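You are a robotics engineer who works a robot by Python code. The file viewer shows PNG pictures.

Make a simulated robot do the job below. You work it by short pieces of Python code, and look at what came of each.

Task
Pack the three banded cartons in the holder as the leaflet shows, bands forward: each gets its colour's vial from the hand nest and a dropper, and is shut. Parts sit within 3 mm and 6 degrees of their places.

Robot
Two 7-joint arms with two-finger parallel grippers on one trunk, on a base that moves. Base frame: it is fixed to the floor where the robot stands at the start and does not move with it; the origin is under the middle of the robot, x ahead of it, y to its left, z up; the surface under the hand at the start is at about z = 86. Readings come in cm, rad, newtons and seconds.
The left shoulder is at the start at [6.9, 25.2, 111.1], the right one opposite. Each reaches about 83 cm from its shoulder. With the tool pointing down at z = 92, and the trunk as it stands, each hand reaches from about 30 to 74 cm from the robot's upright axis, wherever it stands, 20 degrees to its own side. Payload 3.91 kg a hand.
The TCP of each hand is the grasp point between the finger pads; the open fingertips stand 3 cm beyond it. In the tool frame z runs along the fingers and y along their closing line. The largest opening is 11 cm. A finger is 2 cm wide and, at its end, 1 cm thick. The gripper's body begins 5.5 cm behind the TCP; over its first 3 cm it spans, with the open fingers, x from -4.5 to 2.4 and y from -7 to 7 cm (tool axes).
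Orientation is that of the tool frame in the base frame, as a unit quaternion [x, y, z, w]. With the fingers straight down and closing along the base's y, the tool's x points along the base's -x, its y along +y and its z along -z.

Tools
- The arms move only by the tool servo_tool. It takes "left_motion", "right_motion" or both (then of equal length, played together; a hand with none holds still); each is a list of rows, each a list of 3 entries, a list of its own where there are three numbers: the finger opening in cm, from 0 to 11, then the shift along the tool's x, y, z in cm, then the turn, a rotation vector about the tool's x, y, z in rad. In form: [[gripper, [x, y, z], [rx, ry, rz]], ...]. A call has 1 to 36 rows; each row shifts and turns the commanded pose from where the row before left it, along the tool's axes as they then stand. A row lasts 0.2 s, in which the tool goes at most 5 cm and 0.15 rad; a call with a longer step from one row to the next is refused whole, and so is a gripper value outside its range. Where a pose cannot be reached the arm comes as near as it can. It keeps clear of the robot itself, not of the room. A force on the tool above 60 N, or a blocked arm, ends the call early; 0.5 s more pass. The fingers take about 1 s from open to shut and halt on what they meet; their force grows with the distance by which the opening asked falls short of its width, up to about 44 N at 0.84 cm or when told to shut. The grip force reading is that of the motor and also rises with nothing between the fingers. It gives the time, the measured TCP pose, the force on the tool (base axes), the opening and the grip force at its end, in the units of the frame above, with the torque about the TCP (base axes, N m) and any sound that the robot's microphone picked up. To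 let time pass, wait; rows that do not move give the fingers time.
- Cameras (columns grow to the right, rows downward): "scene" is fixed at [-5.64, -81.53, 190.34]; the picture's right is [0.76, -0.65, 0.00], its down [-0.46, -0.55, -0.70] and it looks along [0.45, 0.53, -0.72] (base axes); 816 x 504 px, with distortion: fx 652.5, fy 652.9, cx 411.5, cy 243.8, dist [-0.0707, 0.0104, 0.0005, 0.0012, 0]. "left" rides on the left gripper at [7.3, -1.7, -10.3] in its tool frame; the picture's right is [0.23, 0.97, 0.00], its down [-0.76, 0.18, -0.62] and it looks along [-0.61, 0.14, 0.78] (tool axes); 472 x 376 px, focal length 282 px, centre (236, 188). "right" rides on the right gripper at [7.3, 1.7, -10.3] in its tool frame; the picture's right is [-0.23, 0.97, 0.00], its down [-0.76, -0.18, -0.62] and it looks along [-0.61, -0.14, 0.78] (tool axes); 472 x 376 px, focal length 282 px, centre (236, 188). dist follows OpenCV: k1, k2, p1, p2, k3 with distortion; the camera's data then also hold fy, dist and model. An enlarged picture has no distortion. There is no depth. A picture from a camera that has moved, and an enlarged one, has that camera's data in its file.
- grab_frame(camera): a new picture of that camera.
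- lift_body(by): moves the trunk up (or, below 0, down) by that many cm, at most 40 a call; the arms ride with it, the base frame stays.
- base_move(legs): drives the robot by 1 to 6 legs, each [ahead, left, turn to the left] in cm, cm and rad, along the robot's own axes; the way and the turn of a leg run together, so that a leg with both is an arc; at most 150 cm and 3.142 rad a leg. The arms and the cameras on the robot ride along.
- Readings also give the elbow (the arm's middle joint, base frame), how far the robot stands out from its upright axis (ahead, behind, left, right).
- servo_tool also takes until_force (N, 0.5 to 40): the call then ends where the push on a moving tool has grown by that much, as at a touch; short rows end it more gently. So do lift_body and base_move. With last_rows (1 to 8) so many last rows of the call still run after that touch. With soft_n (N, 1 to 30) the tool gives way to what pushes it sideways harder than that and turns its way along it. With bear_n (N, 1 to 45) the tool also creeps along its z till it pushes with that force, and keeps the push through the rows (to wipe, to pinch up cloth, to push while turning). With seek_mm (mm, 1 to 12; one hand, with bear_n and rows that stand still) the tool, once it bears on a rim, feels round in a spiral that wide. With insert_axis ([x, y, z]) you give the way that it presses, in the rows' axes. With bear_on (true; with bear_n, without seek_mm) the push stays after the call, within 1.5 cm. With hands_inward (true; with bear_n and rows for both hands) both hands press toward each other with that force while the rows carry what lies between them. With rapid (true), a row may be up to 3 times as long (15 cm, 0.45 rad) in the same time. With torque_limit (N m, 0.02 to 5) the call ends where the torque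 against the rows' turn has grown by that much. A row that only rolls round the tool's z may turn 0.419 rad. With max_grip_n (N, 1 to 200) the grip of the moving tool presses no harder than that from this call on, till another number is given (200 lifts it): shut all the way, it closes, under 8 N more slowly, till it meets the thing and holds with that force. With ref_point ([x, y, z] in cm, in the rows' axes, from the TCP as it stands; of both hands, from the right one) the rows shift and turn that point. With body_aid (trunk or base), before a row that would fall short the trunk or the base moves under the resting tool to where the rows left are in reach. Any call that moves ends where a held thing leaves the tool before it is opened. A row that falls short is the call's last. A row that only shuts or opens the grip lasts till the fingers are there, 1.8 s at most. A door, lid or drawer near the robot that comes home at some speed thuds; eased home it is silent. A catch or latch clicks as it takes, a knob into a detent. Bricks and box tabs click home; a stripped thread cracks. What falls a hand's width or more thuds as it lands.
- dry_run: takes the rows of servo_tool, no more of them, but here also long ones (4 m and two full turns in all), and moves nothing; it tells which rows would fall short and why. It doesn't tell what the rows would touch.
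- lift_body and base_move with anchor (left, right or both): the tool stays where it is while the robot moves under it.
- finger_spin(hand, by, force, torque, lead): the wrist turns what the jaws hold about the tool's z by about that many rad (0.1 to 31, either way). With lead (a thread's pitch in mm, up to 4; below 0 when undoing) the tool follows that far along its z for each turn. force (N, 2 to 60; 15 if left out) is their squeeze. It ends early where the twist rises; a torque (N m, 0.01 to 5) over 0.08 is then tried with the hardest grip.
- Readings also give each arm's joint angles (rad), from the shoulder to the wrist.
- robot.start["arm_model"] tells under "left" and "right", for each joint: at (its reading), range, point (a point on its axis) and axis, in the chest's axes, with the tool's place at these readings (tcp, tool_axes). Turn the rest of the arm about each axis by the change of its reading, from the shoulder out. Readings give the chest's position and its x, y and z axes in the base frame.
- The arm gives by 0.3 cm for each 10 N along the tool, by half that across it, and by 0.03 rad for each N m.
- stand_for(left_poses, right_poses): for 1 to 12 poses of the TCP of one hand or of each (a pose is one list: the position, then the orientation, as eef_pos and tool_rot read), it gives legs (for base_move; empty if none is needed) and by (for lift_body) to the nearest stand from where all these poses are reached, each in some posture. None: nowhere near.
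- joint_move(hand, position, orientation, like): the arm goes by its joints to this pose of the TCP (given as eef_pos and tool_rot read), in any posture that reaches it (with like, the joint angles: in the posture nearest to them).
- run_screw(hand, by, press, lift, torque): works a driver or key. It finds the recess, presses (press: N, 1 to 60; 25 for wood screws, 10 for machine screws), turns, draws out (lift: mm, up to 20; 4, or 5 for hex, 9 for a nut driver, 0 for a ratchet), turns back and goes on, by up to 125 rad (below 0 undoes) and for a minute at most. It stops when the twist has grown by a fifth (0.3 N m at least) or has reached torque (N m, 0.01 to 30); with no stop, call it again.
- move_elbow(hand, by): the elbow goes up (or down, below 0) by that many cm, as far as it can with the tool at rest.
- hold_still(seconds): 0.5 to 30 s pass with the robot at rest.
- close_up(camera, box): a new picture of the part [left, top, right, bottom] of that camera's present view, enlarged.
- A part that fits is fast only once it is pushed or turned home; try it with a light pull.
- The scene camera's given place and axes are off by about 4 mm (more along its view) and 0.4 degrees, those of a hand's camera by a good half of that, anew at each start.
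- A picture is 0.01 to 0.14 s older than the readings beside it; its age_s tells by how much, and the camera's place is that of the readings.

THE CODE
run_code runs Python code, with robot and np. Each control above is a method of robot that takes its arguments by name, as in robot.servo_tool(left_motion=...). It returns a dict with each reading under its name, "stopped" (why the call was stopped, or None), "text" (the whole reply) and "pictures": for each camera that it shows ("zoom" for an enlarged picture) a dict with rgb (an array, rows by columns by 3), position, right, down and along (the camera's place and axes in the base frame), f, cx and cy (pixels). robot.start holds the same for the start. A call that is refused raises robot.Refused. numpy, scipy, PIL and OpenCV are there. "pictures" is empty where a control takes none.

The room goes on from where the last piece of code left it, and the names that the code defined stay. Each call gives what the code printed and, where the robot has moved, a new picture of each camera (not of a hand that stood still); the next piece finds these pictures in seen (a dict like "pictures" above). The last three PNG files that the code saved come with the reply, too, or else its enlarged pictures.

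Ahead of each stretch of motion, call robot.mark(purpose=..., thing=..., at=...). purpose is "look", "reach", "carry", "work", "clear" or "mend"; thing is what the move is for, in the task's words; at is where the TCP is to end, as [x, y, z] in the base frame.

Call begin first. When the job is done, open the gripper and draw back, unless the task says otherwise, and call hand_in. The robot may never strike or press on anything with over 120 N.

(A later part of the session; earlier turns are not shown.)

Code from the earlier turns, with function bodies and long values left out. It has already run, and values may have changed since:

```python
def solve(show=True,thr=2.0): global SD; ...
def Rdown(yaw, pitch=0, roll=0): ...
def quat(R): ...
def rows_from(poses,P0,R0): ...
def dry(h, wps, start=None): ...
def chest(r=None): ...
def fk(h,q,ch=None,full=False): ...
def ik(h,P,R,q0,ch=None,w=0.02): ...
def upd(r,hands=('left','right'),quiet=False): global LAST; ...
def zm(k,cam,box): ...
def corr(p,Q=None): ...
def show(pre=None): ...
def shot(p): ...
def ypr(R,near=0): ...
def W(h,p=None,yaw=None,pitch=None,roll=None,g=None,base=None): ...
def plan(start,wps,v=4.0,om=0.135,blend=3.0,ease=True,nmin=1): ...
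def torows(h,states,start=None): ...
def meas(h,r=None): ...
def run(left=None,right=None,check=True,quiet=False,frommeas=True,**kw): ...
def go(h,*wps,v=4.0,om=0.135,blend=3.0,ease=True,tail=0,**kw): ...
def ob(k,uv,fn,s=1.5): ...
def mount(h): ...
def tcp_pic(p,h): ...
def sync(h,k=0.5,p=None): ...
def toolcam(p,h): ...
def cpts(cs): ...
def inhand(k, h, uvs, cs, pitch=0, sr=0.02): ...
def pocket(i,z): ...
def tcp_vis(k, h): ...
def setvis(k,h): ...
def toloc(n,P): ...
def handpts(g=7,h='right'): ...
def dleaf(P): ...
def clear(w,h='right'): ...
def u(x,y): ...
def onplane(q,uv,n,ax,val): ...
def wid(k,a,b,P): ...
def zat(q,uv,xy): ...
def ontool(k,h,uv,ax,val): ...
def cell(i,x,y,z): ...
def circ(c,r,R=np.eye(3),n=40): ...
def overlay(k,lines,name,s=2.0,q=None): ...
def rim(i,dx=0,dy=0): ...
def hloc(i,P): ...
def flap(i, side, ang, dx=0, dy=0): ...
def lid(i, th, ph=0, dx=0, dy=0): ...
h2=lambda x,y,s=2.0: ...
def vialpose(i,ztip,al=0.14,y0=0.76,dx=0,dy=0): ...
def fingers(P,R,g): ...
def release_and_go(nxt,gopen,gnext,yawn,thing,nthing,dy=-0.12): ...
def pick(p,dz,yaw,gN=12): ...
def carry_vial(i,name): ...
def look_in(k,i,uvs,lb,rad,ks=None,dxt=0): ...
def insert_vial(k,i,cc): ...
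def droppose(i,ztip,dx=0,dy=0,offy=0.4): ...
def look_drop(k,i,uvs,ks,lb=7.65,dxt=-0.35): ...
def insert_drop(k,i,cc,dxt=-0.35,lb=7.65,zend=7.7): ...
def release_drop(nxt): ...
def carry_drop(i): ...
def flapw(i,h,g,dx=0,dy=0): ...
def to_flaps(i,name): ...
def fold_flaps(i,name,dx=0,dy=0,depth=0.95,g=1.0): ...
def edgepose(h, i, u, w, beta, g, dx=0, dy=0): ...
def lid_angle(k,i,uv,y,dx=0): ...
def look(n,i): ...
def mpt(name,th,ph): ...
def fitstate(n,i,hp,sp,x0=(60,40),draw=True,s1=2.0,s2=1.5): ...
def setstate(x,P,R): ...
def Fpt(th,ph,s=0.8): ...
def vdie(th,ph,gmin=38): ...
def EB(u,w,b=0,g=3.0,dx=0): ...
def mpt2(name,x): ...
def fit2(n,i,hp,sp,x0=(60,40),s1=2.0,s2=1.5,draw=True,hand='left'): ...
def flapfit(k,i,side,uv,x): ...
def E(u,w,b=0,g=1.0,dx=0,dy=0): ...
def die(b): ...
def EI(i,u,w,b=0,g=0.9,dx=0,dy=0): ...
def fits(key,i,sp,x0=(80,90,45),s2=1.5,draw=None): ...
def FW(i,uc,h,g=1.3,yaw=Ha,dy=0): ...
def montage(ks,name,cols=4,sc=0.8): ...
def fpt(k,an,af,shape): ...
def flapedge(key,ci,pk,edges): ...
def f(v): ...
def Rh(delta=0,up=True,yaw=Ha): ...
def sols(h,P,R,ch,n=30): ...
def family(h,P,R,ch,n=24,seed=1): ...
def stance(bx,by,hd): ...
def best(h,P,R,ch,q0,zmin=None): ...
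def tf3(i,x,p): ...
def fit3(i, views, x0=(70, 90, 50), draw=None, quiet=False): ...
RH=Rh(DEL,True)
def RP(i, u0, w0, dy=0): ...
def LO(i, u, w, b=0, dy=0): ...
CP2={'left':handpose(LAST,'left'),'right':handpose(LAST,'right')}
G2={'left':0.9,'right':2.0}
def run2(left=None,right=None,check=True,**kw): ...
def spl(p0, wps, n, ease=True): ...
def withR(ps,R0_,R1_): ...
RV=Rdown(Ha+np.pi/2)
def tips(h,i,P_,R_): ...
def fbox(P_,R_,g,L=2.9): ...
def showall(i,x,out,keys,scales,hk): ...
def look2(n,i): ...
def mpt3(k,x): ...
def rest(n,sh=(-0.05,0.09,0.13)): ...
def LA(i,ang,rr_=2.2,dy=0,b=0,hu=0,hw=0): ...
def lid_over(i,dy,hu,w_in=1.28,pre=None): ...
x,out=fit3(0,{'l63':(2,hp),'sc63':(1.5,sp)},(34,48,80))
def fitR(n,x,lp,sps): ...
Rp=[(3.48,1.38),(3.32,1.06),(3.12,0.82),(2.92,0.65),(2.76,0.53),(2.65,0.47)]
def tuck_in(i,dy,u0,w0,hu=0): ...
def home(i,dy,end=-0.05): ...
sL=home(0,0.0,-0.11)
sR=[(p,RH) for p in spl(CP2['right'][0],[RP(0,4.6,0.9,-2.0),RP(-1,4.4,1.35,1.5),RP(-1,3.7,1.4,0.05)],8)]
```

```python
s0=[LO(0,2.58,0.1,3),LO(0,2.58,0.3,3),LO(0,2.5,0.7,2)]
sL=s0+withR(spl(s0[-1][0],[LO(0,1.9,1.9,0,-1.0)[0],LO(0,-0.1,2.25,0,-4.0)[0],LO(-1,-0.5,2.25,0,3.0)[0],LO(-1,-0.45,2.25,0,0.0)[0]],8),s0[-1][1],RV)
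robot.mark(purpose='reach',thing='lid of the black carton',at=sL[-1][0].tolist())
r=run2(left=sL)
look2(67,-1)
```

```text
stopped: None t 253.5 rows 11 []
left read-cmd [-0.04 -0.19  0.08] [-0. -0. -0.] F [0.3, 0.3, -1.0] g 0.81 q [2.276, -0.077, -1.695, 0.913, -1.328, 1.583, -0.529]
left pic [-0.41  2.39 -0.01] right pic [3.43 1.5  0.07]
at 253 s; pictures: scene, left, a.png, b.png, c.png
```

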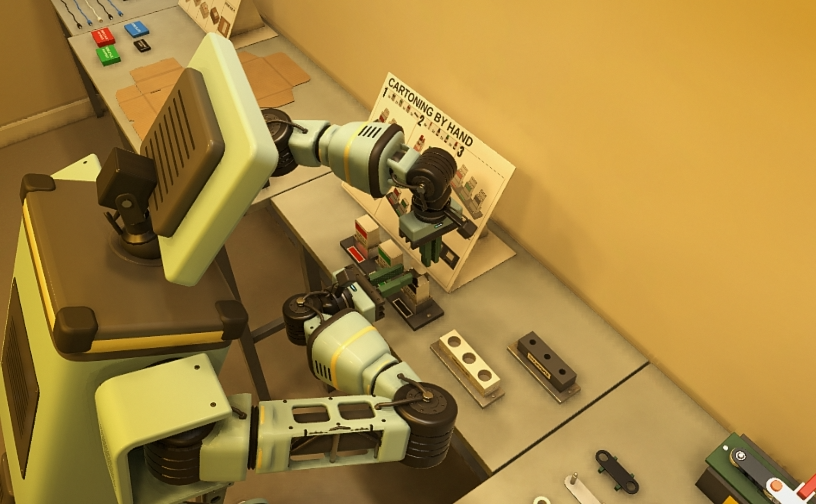

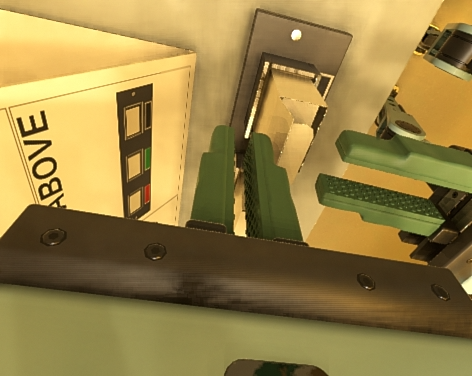

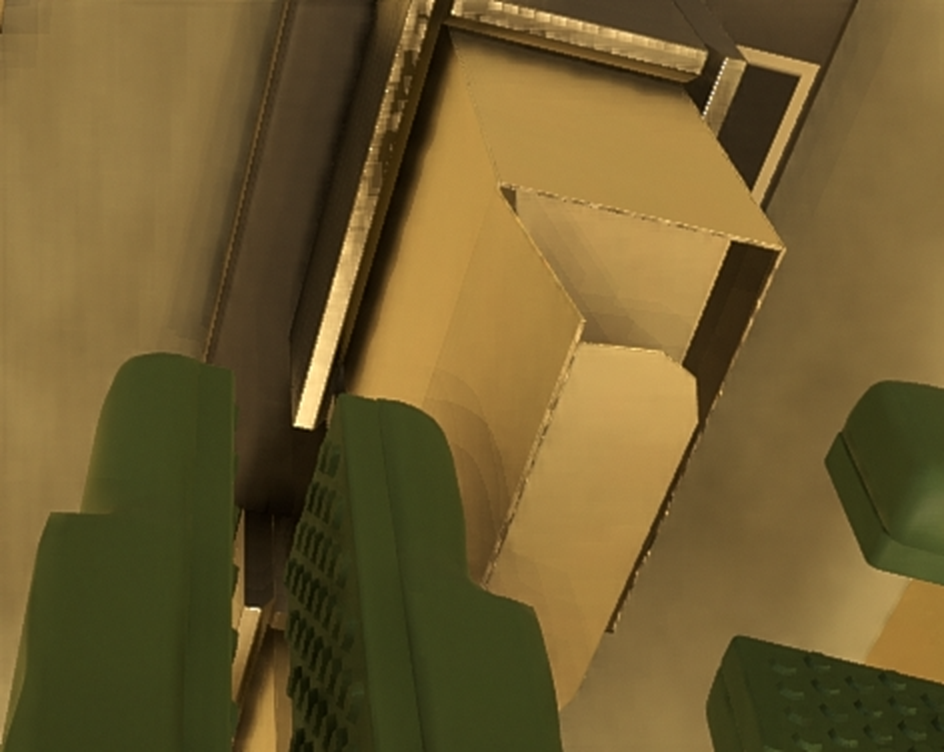

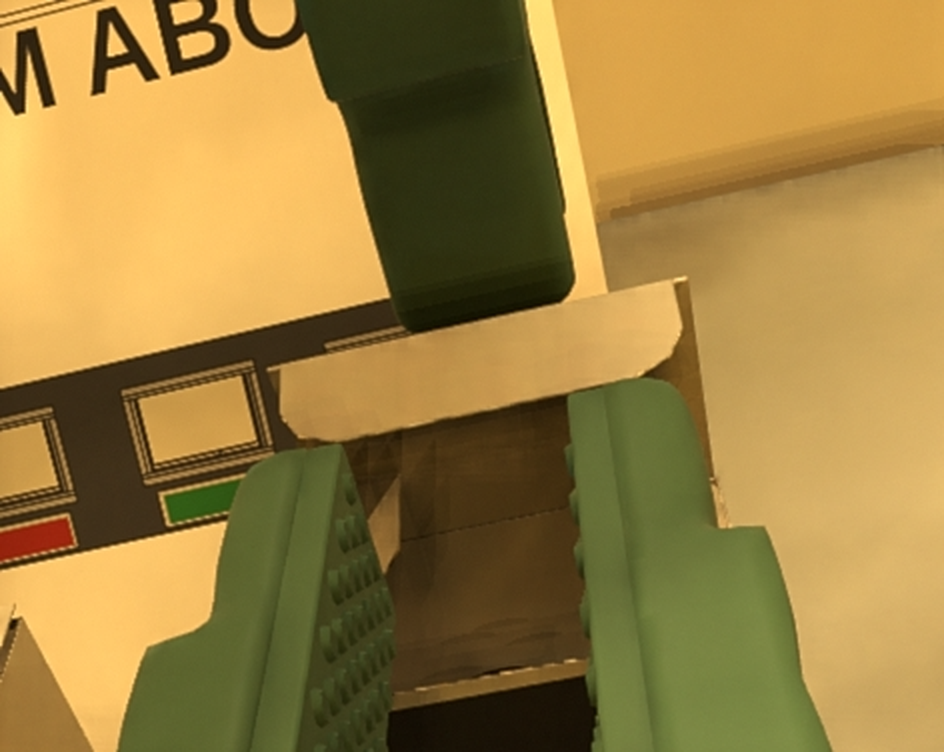

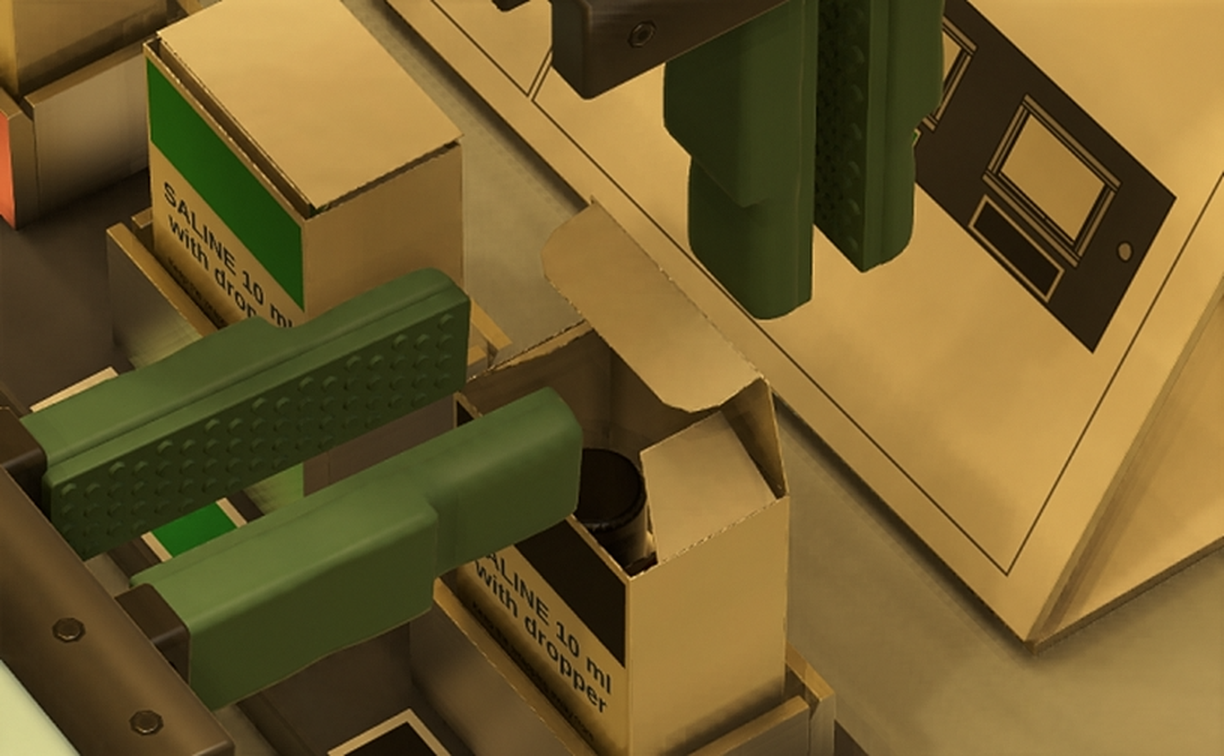

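```python
hp=dict(hn=(499,184),fn=(784,249),cn=(585,321),t0=(580,343),t1=(665,351),t2=(696,378),t3=(698,420),d0=(730,241),ff=(612,632))
sp=dict(fn=(628,575),hn=(789,496),cn=(768,383),t1=(718,406),t2=(690,412),d1=(641,449),cf=(591,195),u1=(552,228),u2=(541,255))
rp=dict(cn=(688,279),cf=(268,369),e2=(398,476),e1=(400,549),t1=(682,329),u1=(280,413))
x,out=fit3(-1,{'l67':(2,hp),'sc67':(1.5,sp),'r67':(2,rp)},(82,95,44))
print('own cam',tips('right',-1,*out['right']))
out['right']=fitR(67,x,dict(fb=(733,634)),dict(ft=(470,299),fb=(468,387)))
for h in out: print(h,tips(h,-1,*out[h]))
showall(-1,x,out,['l67','r67','sc67'],[2,2,1.5],'lr')
```

```text
theta 80.0 phi 91.2 flap 43.0 tilt 0.5 side 0.1 yaw -0.1 carton [-0.04  0.02  0.  ] cams [-0.03 -0.07 -0.05 -0.12  0.06 -0.02] res 1.5
hn [ 0.03 -0.01] fn [2.96 0.01] cn [0.43 2.83] t3 [1.81 2.57] 
own cam [3.55 1.48 0.12]
right shift [-0.15  0.08  0.02] [ 0.  -0.6  0.5 -1.6 -0.9 -0.2 -1.  -0.3 -0.8]
left [-0.39  2.34 -0.08]
right [3.59 1.52 0.13]
at 253 s; pictures: a.png, b.png, c.png
```

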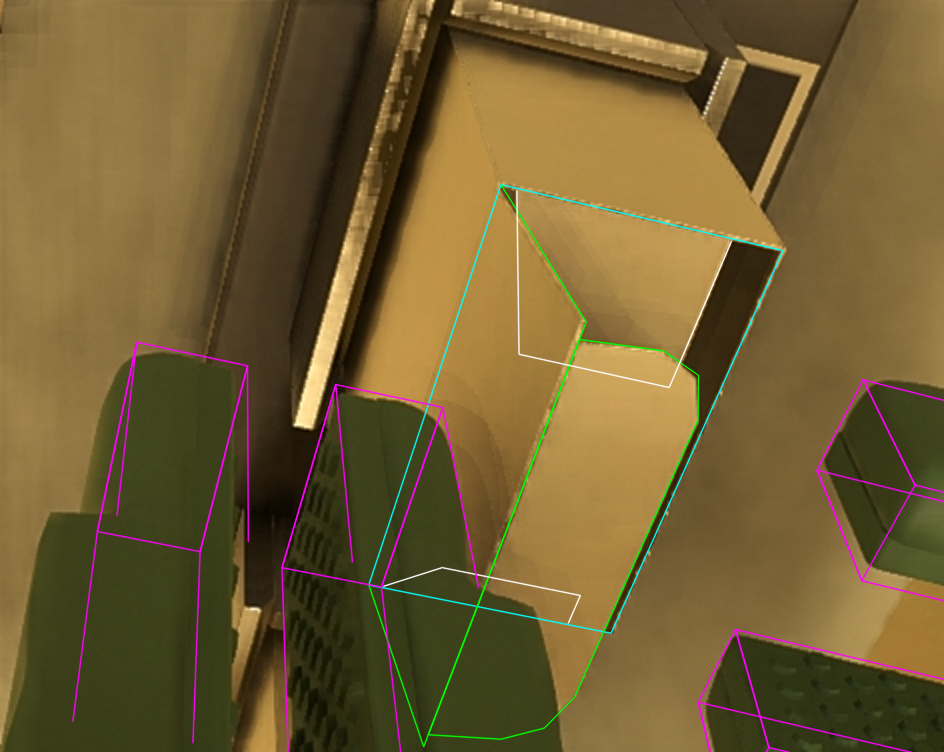

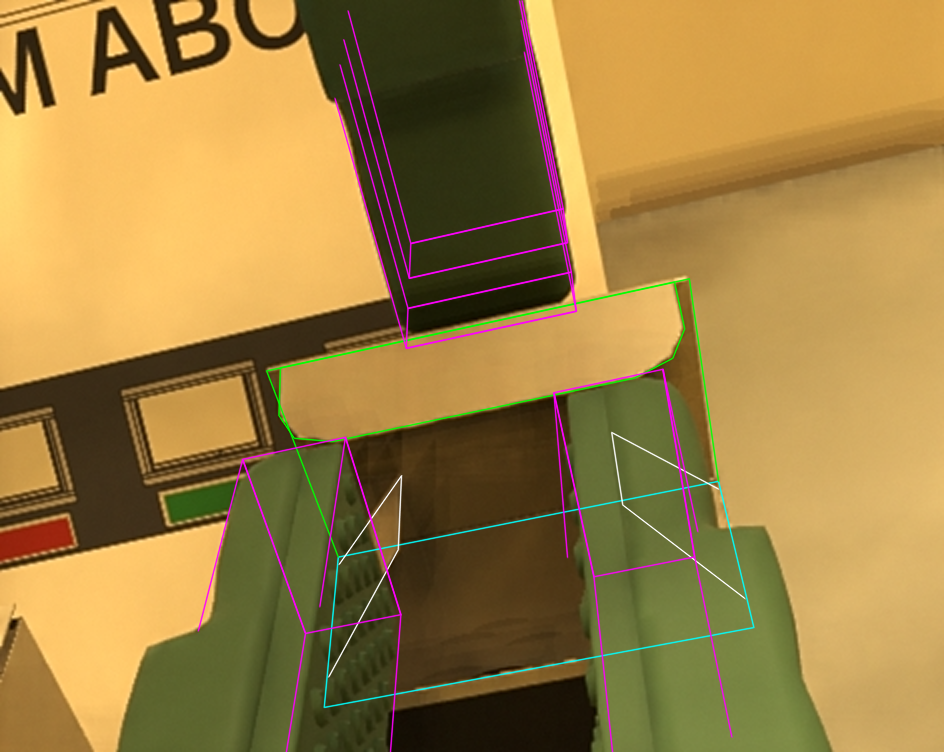

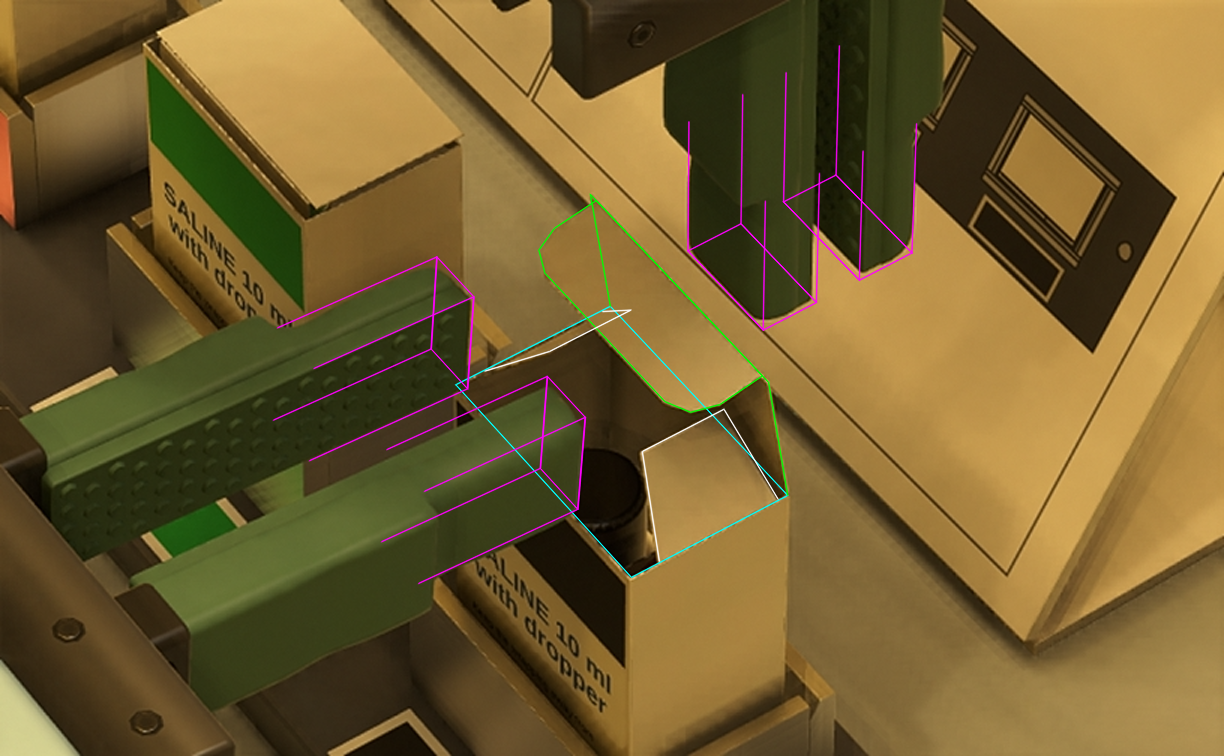

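```python
CP2.update(out)
Rp=[(3.15,1.45),(2.65,1.4),(2.2,1.38),(1.8,1.36),(1.6,1.2),(1.58,0.85),(1.58,0.5),(1.58,0.25),(1.56,0.12),(1.5,.12),(1.48,.12),(1.5,.13),(1.6,.14),(1.83,.15),(2.03,.15),(2.23,.15),(2.55,.15),(3.0,.15),(3.45,.17),(3.85,.35),(4.05,.75),(4.05,1.2),(3.85,1.6),(3.6,1.65)]
Lt=[99,99,98,98,97,96,94,91,87,82,76,69,62,56.5,53,51,49.5,49,48.5,46,42,38,36,35.5]
sL=[LA(-1,t,2.24,0.02,0,0.03) for t in Lt];sR=[(RP(-1,u+0.03,w,0.02),RH) for u,w in Rp]
robot.mark(purpose='work',thing='side flaps and lid of the black carton',at=sL[-1][0].tolist())
r=run2(left=sL,right=sR,until_force=4)
look2(68,-1)
```

```text
stopped: None t 258.8 rows 24 []
left read-cmd [ 0.02  0.02 -0.05] [ 0.   -0.    0.01] F [-0.7, 0.2, -0.4] g 0.81 q [2.279, -0.026, -1.693, 1.063, -1.328, 1.562, -0.424]
right read-cmd [-0.17 -0.16 -0.05] [-0.01 -0.    0.01] F [-0.1, 0.2, 0.2] g 1.97 q [1.838, 0.422, -1.789, 2.238, -0.274, -1.778, -1.452]
left pic [1.87 1.2  0.13] right pic [ 3.76  1.66 -0.11]
at 259 s; pictures: scene, left, a.png, b.png, c.png
```

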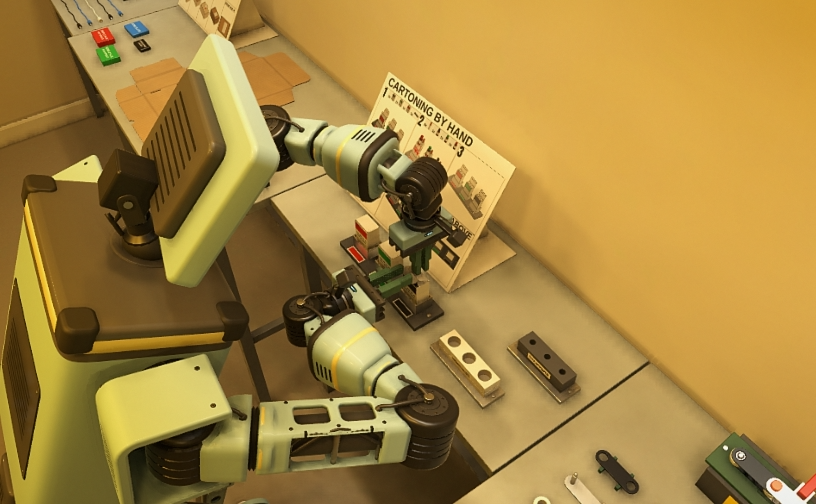

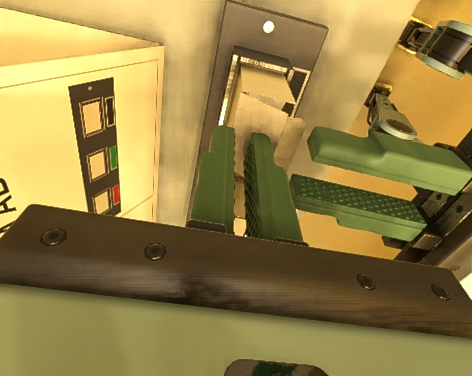

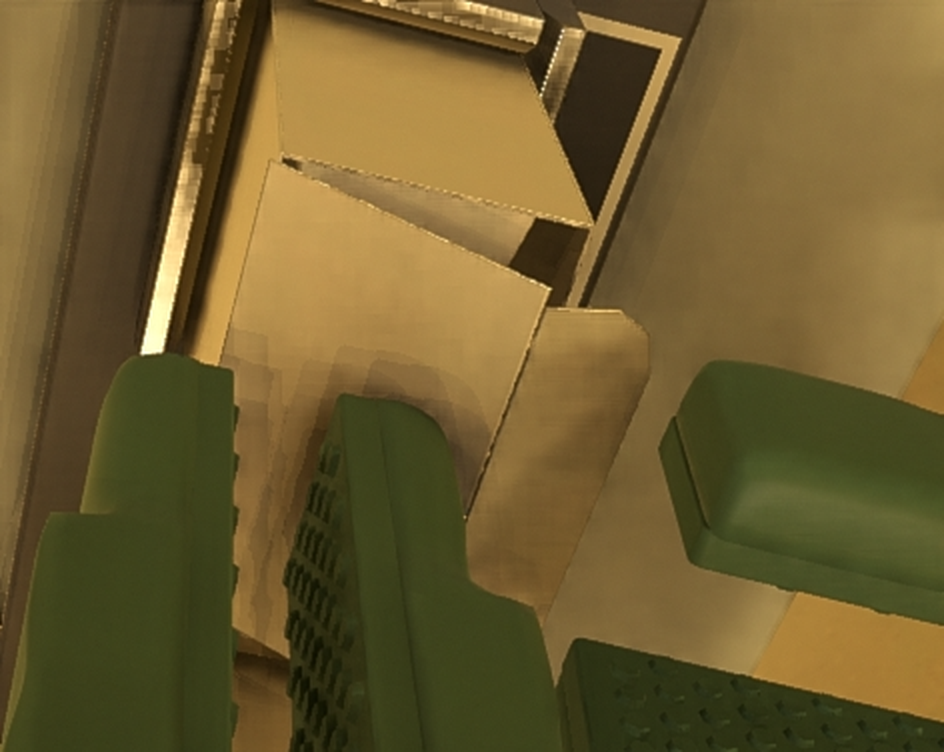

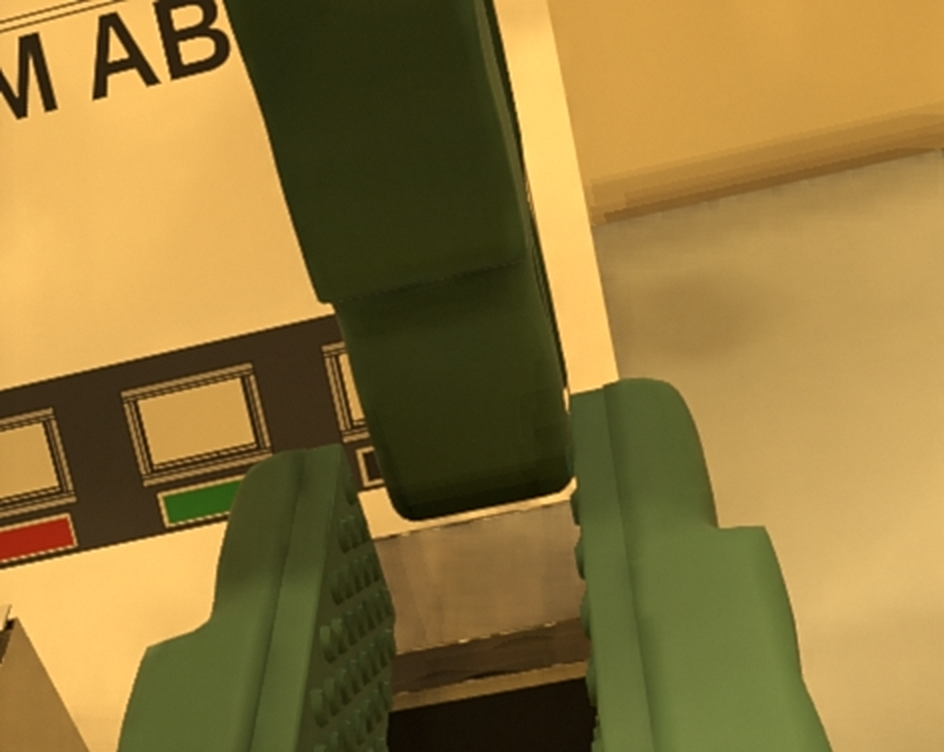

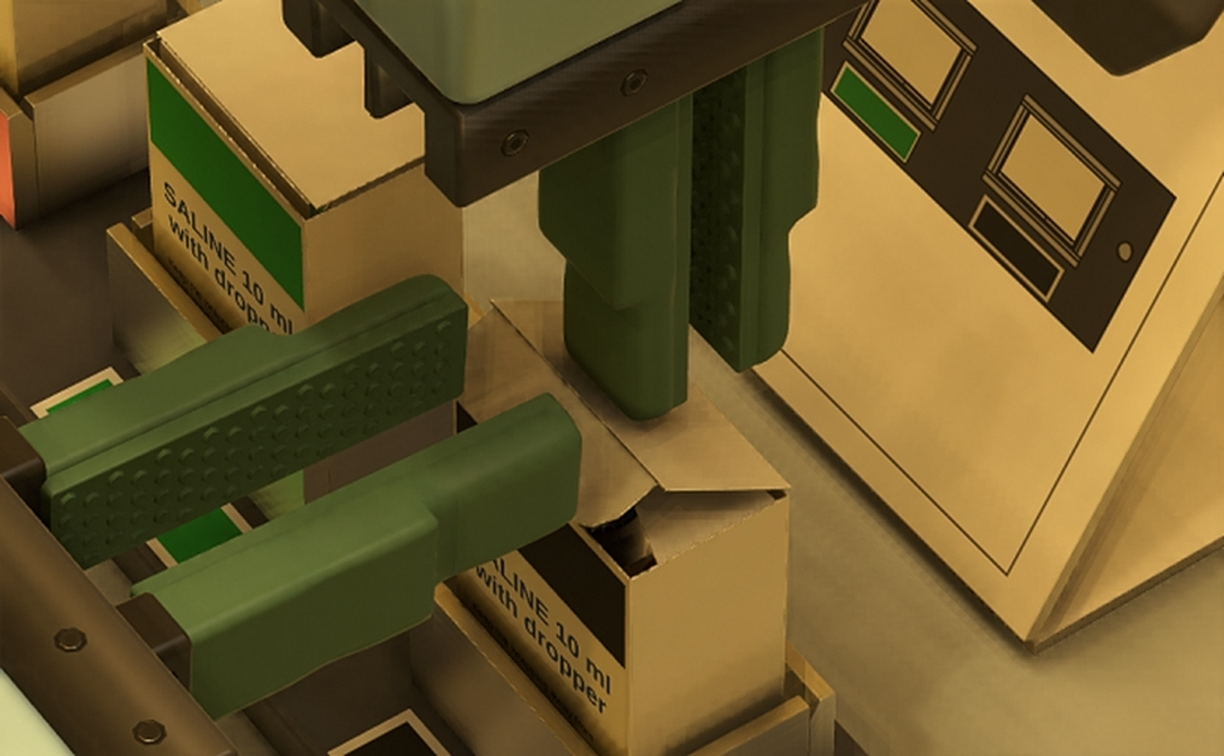

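```python
hp=dict(hn=(281,156),fn=(594,225),cn=(551,289),t0=(546,309),t1=(620,311),t2=(648,337),t3=(649,374),d0=(535,218),ln=(270,160))
sp=dict(fn=(628,575),hn=(789,495),cn=(663,489),t1=(616,518),t2=(588,528),cf=(490,300),ln=(791,489))
x,out=fit3(-1,{'l68':(2,hp),'sc68':(1.5,sp)},(34,58,80))
out['right']=fitR(68,x,dict(fb=(574,637)),dict(ft=(468,308),fb=(465,395)))
for h in out: print(h,tips(h,-1,*out[h]))
```

```text
theta 33.6 phi 58.9 flap 80.0 tilt 0.8 side 0.1 yaw 0.2 carton [-0.04  0.01  0.  ] cams [-0.02 -0.04  0.01] res 2.3
hn [ 0.02 -0.02] fn [2.95 0.02] cn [2.35 1.67] t3 [3.63 1.1 ] 
right shift [-0.01  0.03 -0.03] [ 0.3 -0.3  0.2 -1.6 -0.8  0.1  0.7 -0.8 -1.3]
left [1.89 1.21 0.09]
right [ 3.77  1.63 -0.08]
at 259 s; pictures: none, as the robot has not moved
```

```python
CP2.update(out)
Rp=[(3.45,1.38),(3.28,1.08),(3.09,0.85),(2.89,0.68),(2.73,0.56),(2.62,0.5)]
sR=[(RP(-1,u,w,0.01),RH) for u,w in Rp]
robot.mark(purpose='work',thing='tuck flap of the black carton',at=sR[-1][0].tolist())
r=run2(right=sR+sR[-1:])
look2(69,-1)
```

```text
stopped: None t 260.6 rows 7 ['heard: thud']
right read-cmd [ 0.06  0.2  -0.15] [ 0.   -0.01 -0.  ] F [-0.1, 0.3, -0.6] g 1.97 q [1.819, 0.412, -1.796, 2.18, -0.295, -1.745, -1.428]
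left pic [1.88 1.21 0.13] right pic [2.49 0.31 0.14]
at 261 s; pictures: scene, right, a.png, b.png, c.png
```

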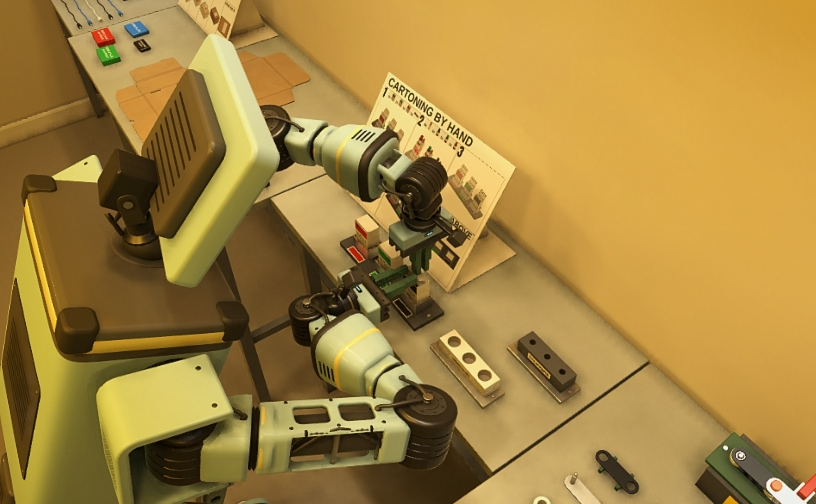

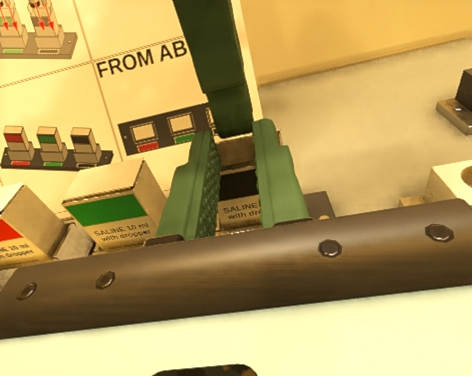

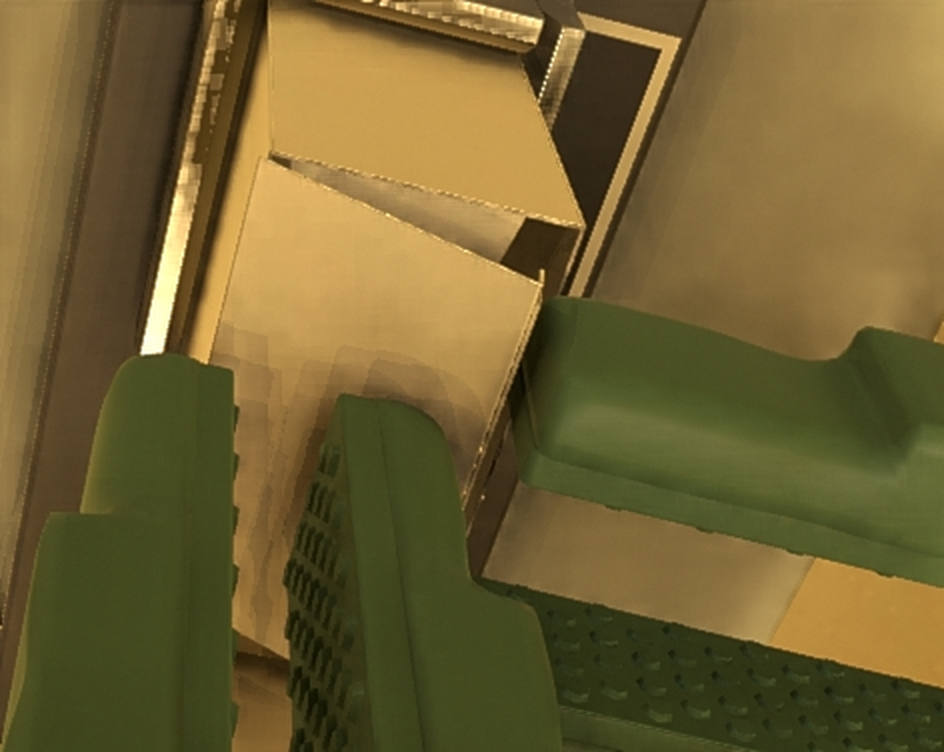

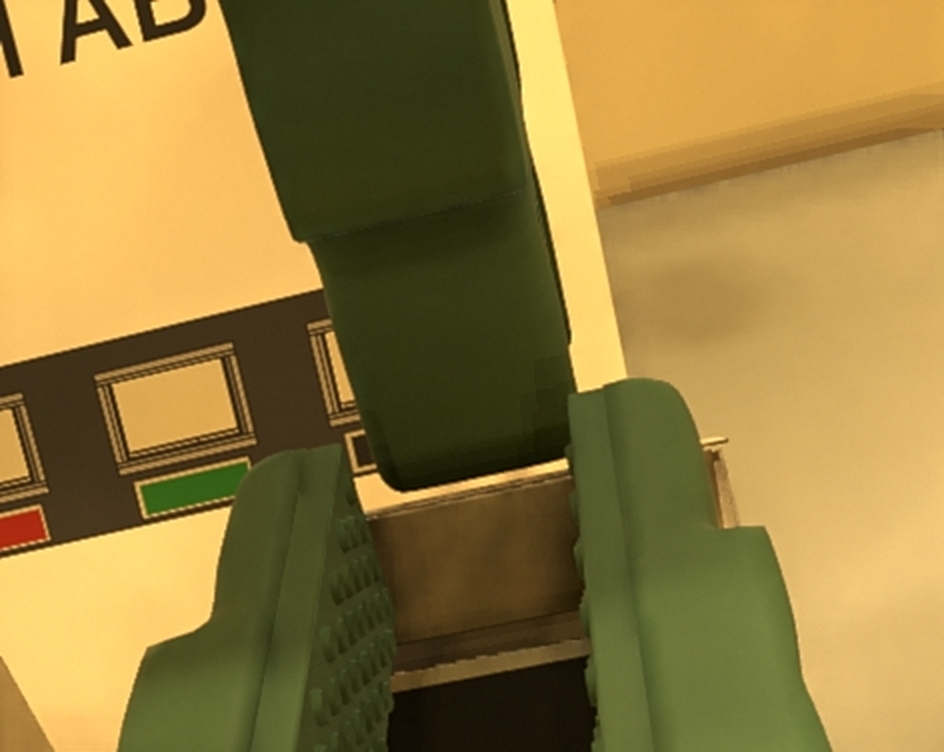

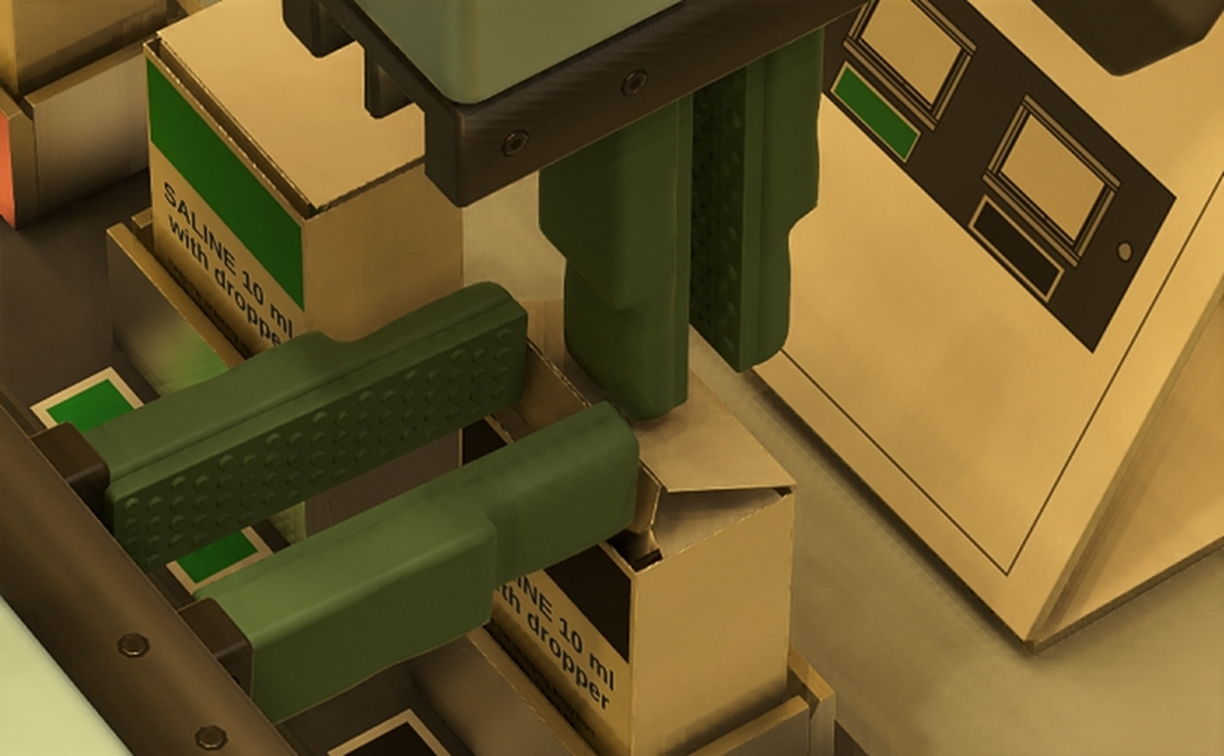

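```python
sL,sR=tuck_in(-1,0.02,2.64,0.5)
robot.mark(purpose='work',thing='lid of the black carton',at=sL[-1][0].tolist())
r=run2(left=sL,right=sR,until_force=4)
look2(70,-1)
```

```text
stopped: None t 262.7 rows 8 []
left read-cmd [ 0.1  -0.08  0.26] [-0.   -0.   -0.01] F [-0.1, 0.2, 0.4] g 0.81 q [2.274, -0.016, -1.696, 1.098, -1.339, 1.543, -0.41]
right read-cmd [ 0.02  0.02 -0.02] [ 0.   -0.01 -0.  ] F [-0.4, -0.1, 0.4] g 1.97 q [1.812, 0.41, -1.799, 2.231, -0.307, -1.798, -1.443]
left pic [2.13 0.79 0.11] right pic [ 4.15  0.6  -0.07]
at 263 s; pictures: scene, right, left, a.png, b.png, c.png
```

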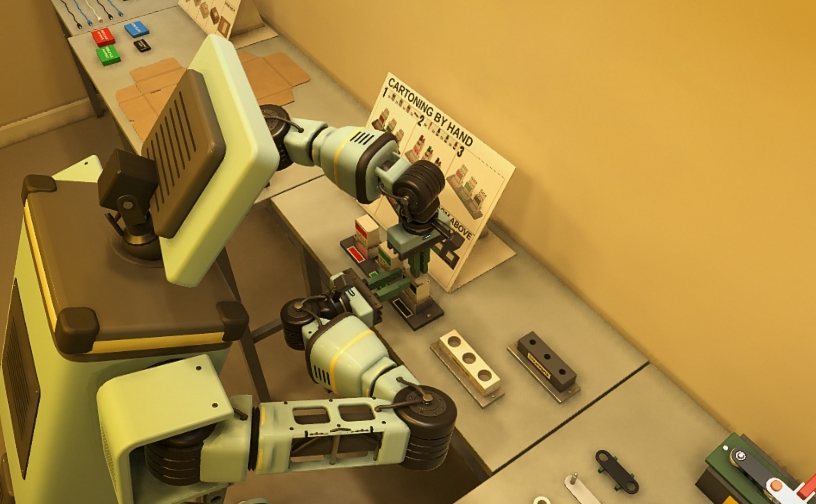

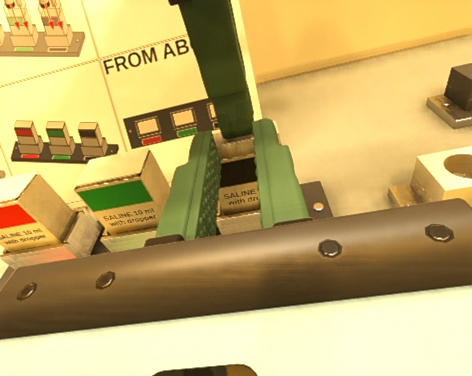

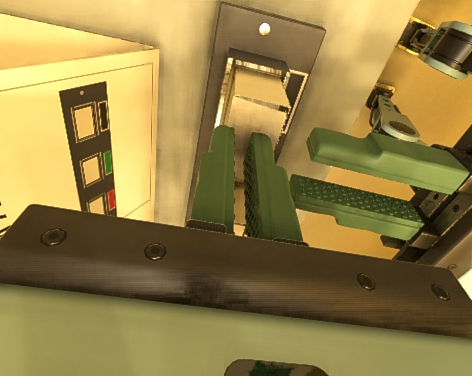

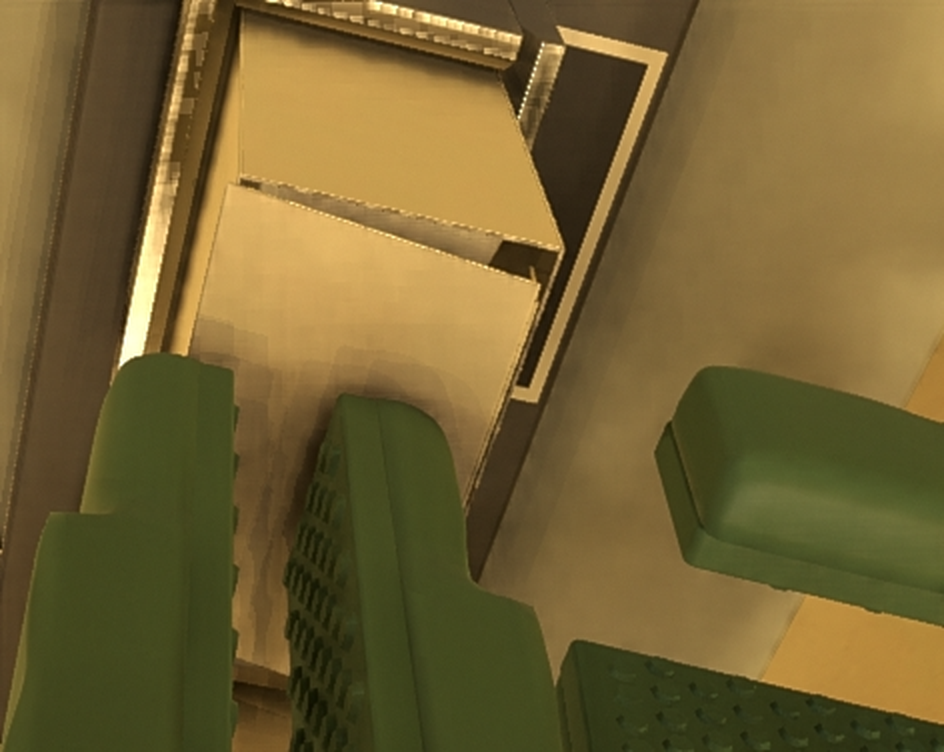

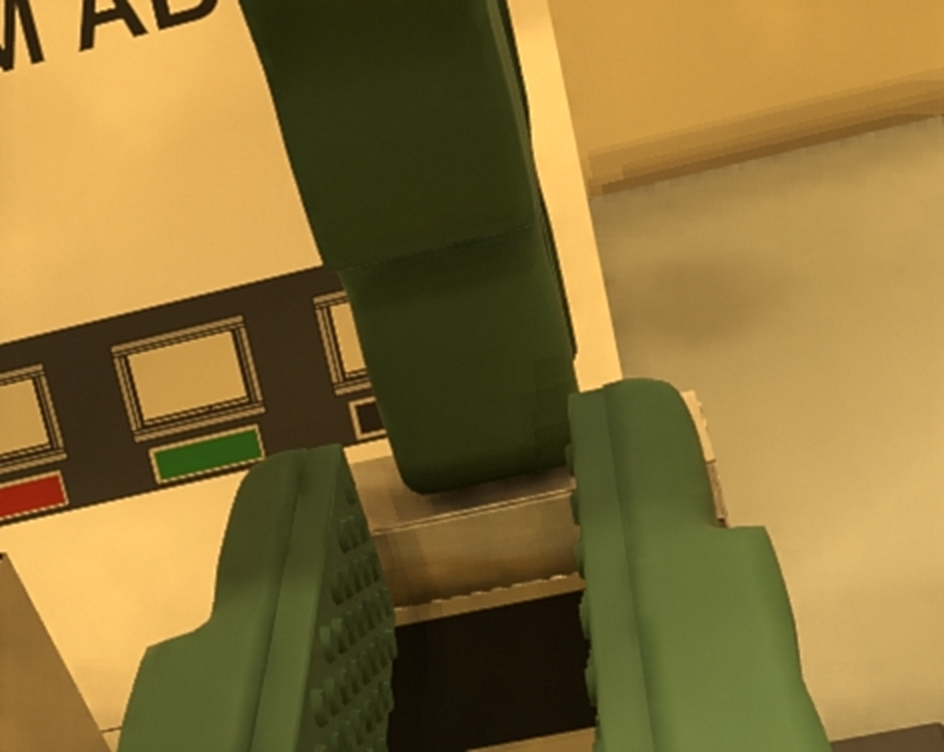

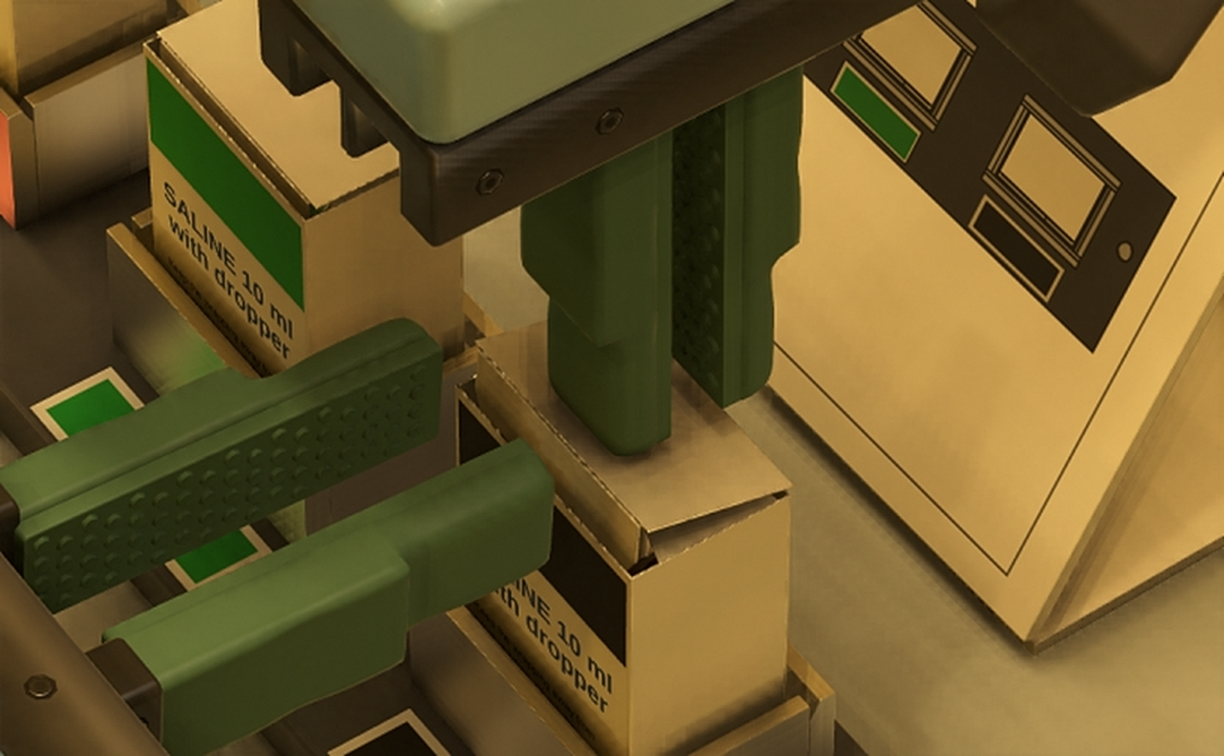

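```python
sL=home(-1,0.02,-0.17)
sR=[(p,RH) for p in spl(CP2['right'][0],[RP(-1,6.5,1.3,0.5),RP(-1,9.5,3.5,2.0)],8)]
G2['right']=9.0
robot.mark(purpose='work',thing='lid of the black carton',at=sL[-1][0].tolist())
r=run2(left=sL,right=sR)
look2(71,-1)
```

```text
stopped: None t 264.6 rows 9 ['heard: thud']
left read-cmd [ 0.02 -0.09  0.34] [-0.01  0.   -0.  ] F [0.0, 0.5, 3.5] g 0.81 q [2.278, 0.01, -1.709, 1.183, -1.375, 1.499, -0.353]
right read-cmd [ 0.14 -0.13 -0.13] [ 0.   -0.01 -0.  ] F [-0.3, -0.5, -0.1] g 8.94 q [1.799, 0.311, -1.766, 2.361, -0.307, -2.012, -1.531]
left pic [ 2.5   0.09 -0.09] right pic [9.32 3.47 1.9 ]
at 265 s; pictures: scene, right, left, a.png, b.png, c.png
```

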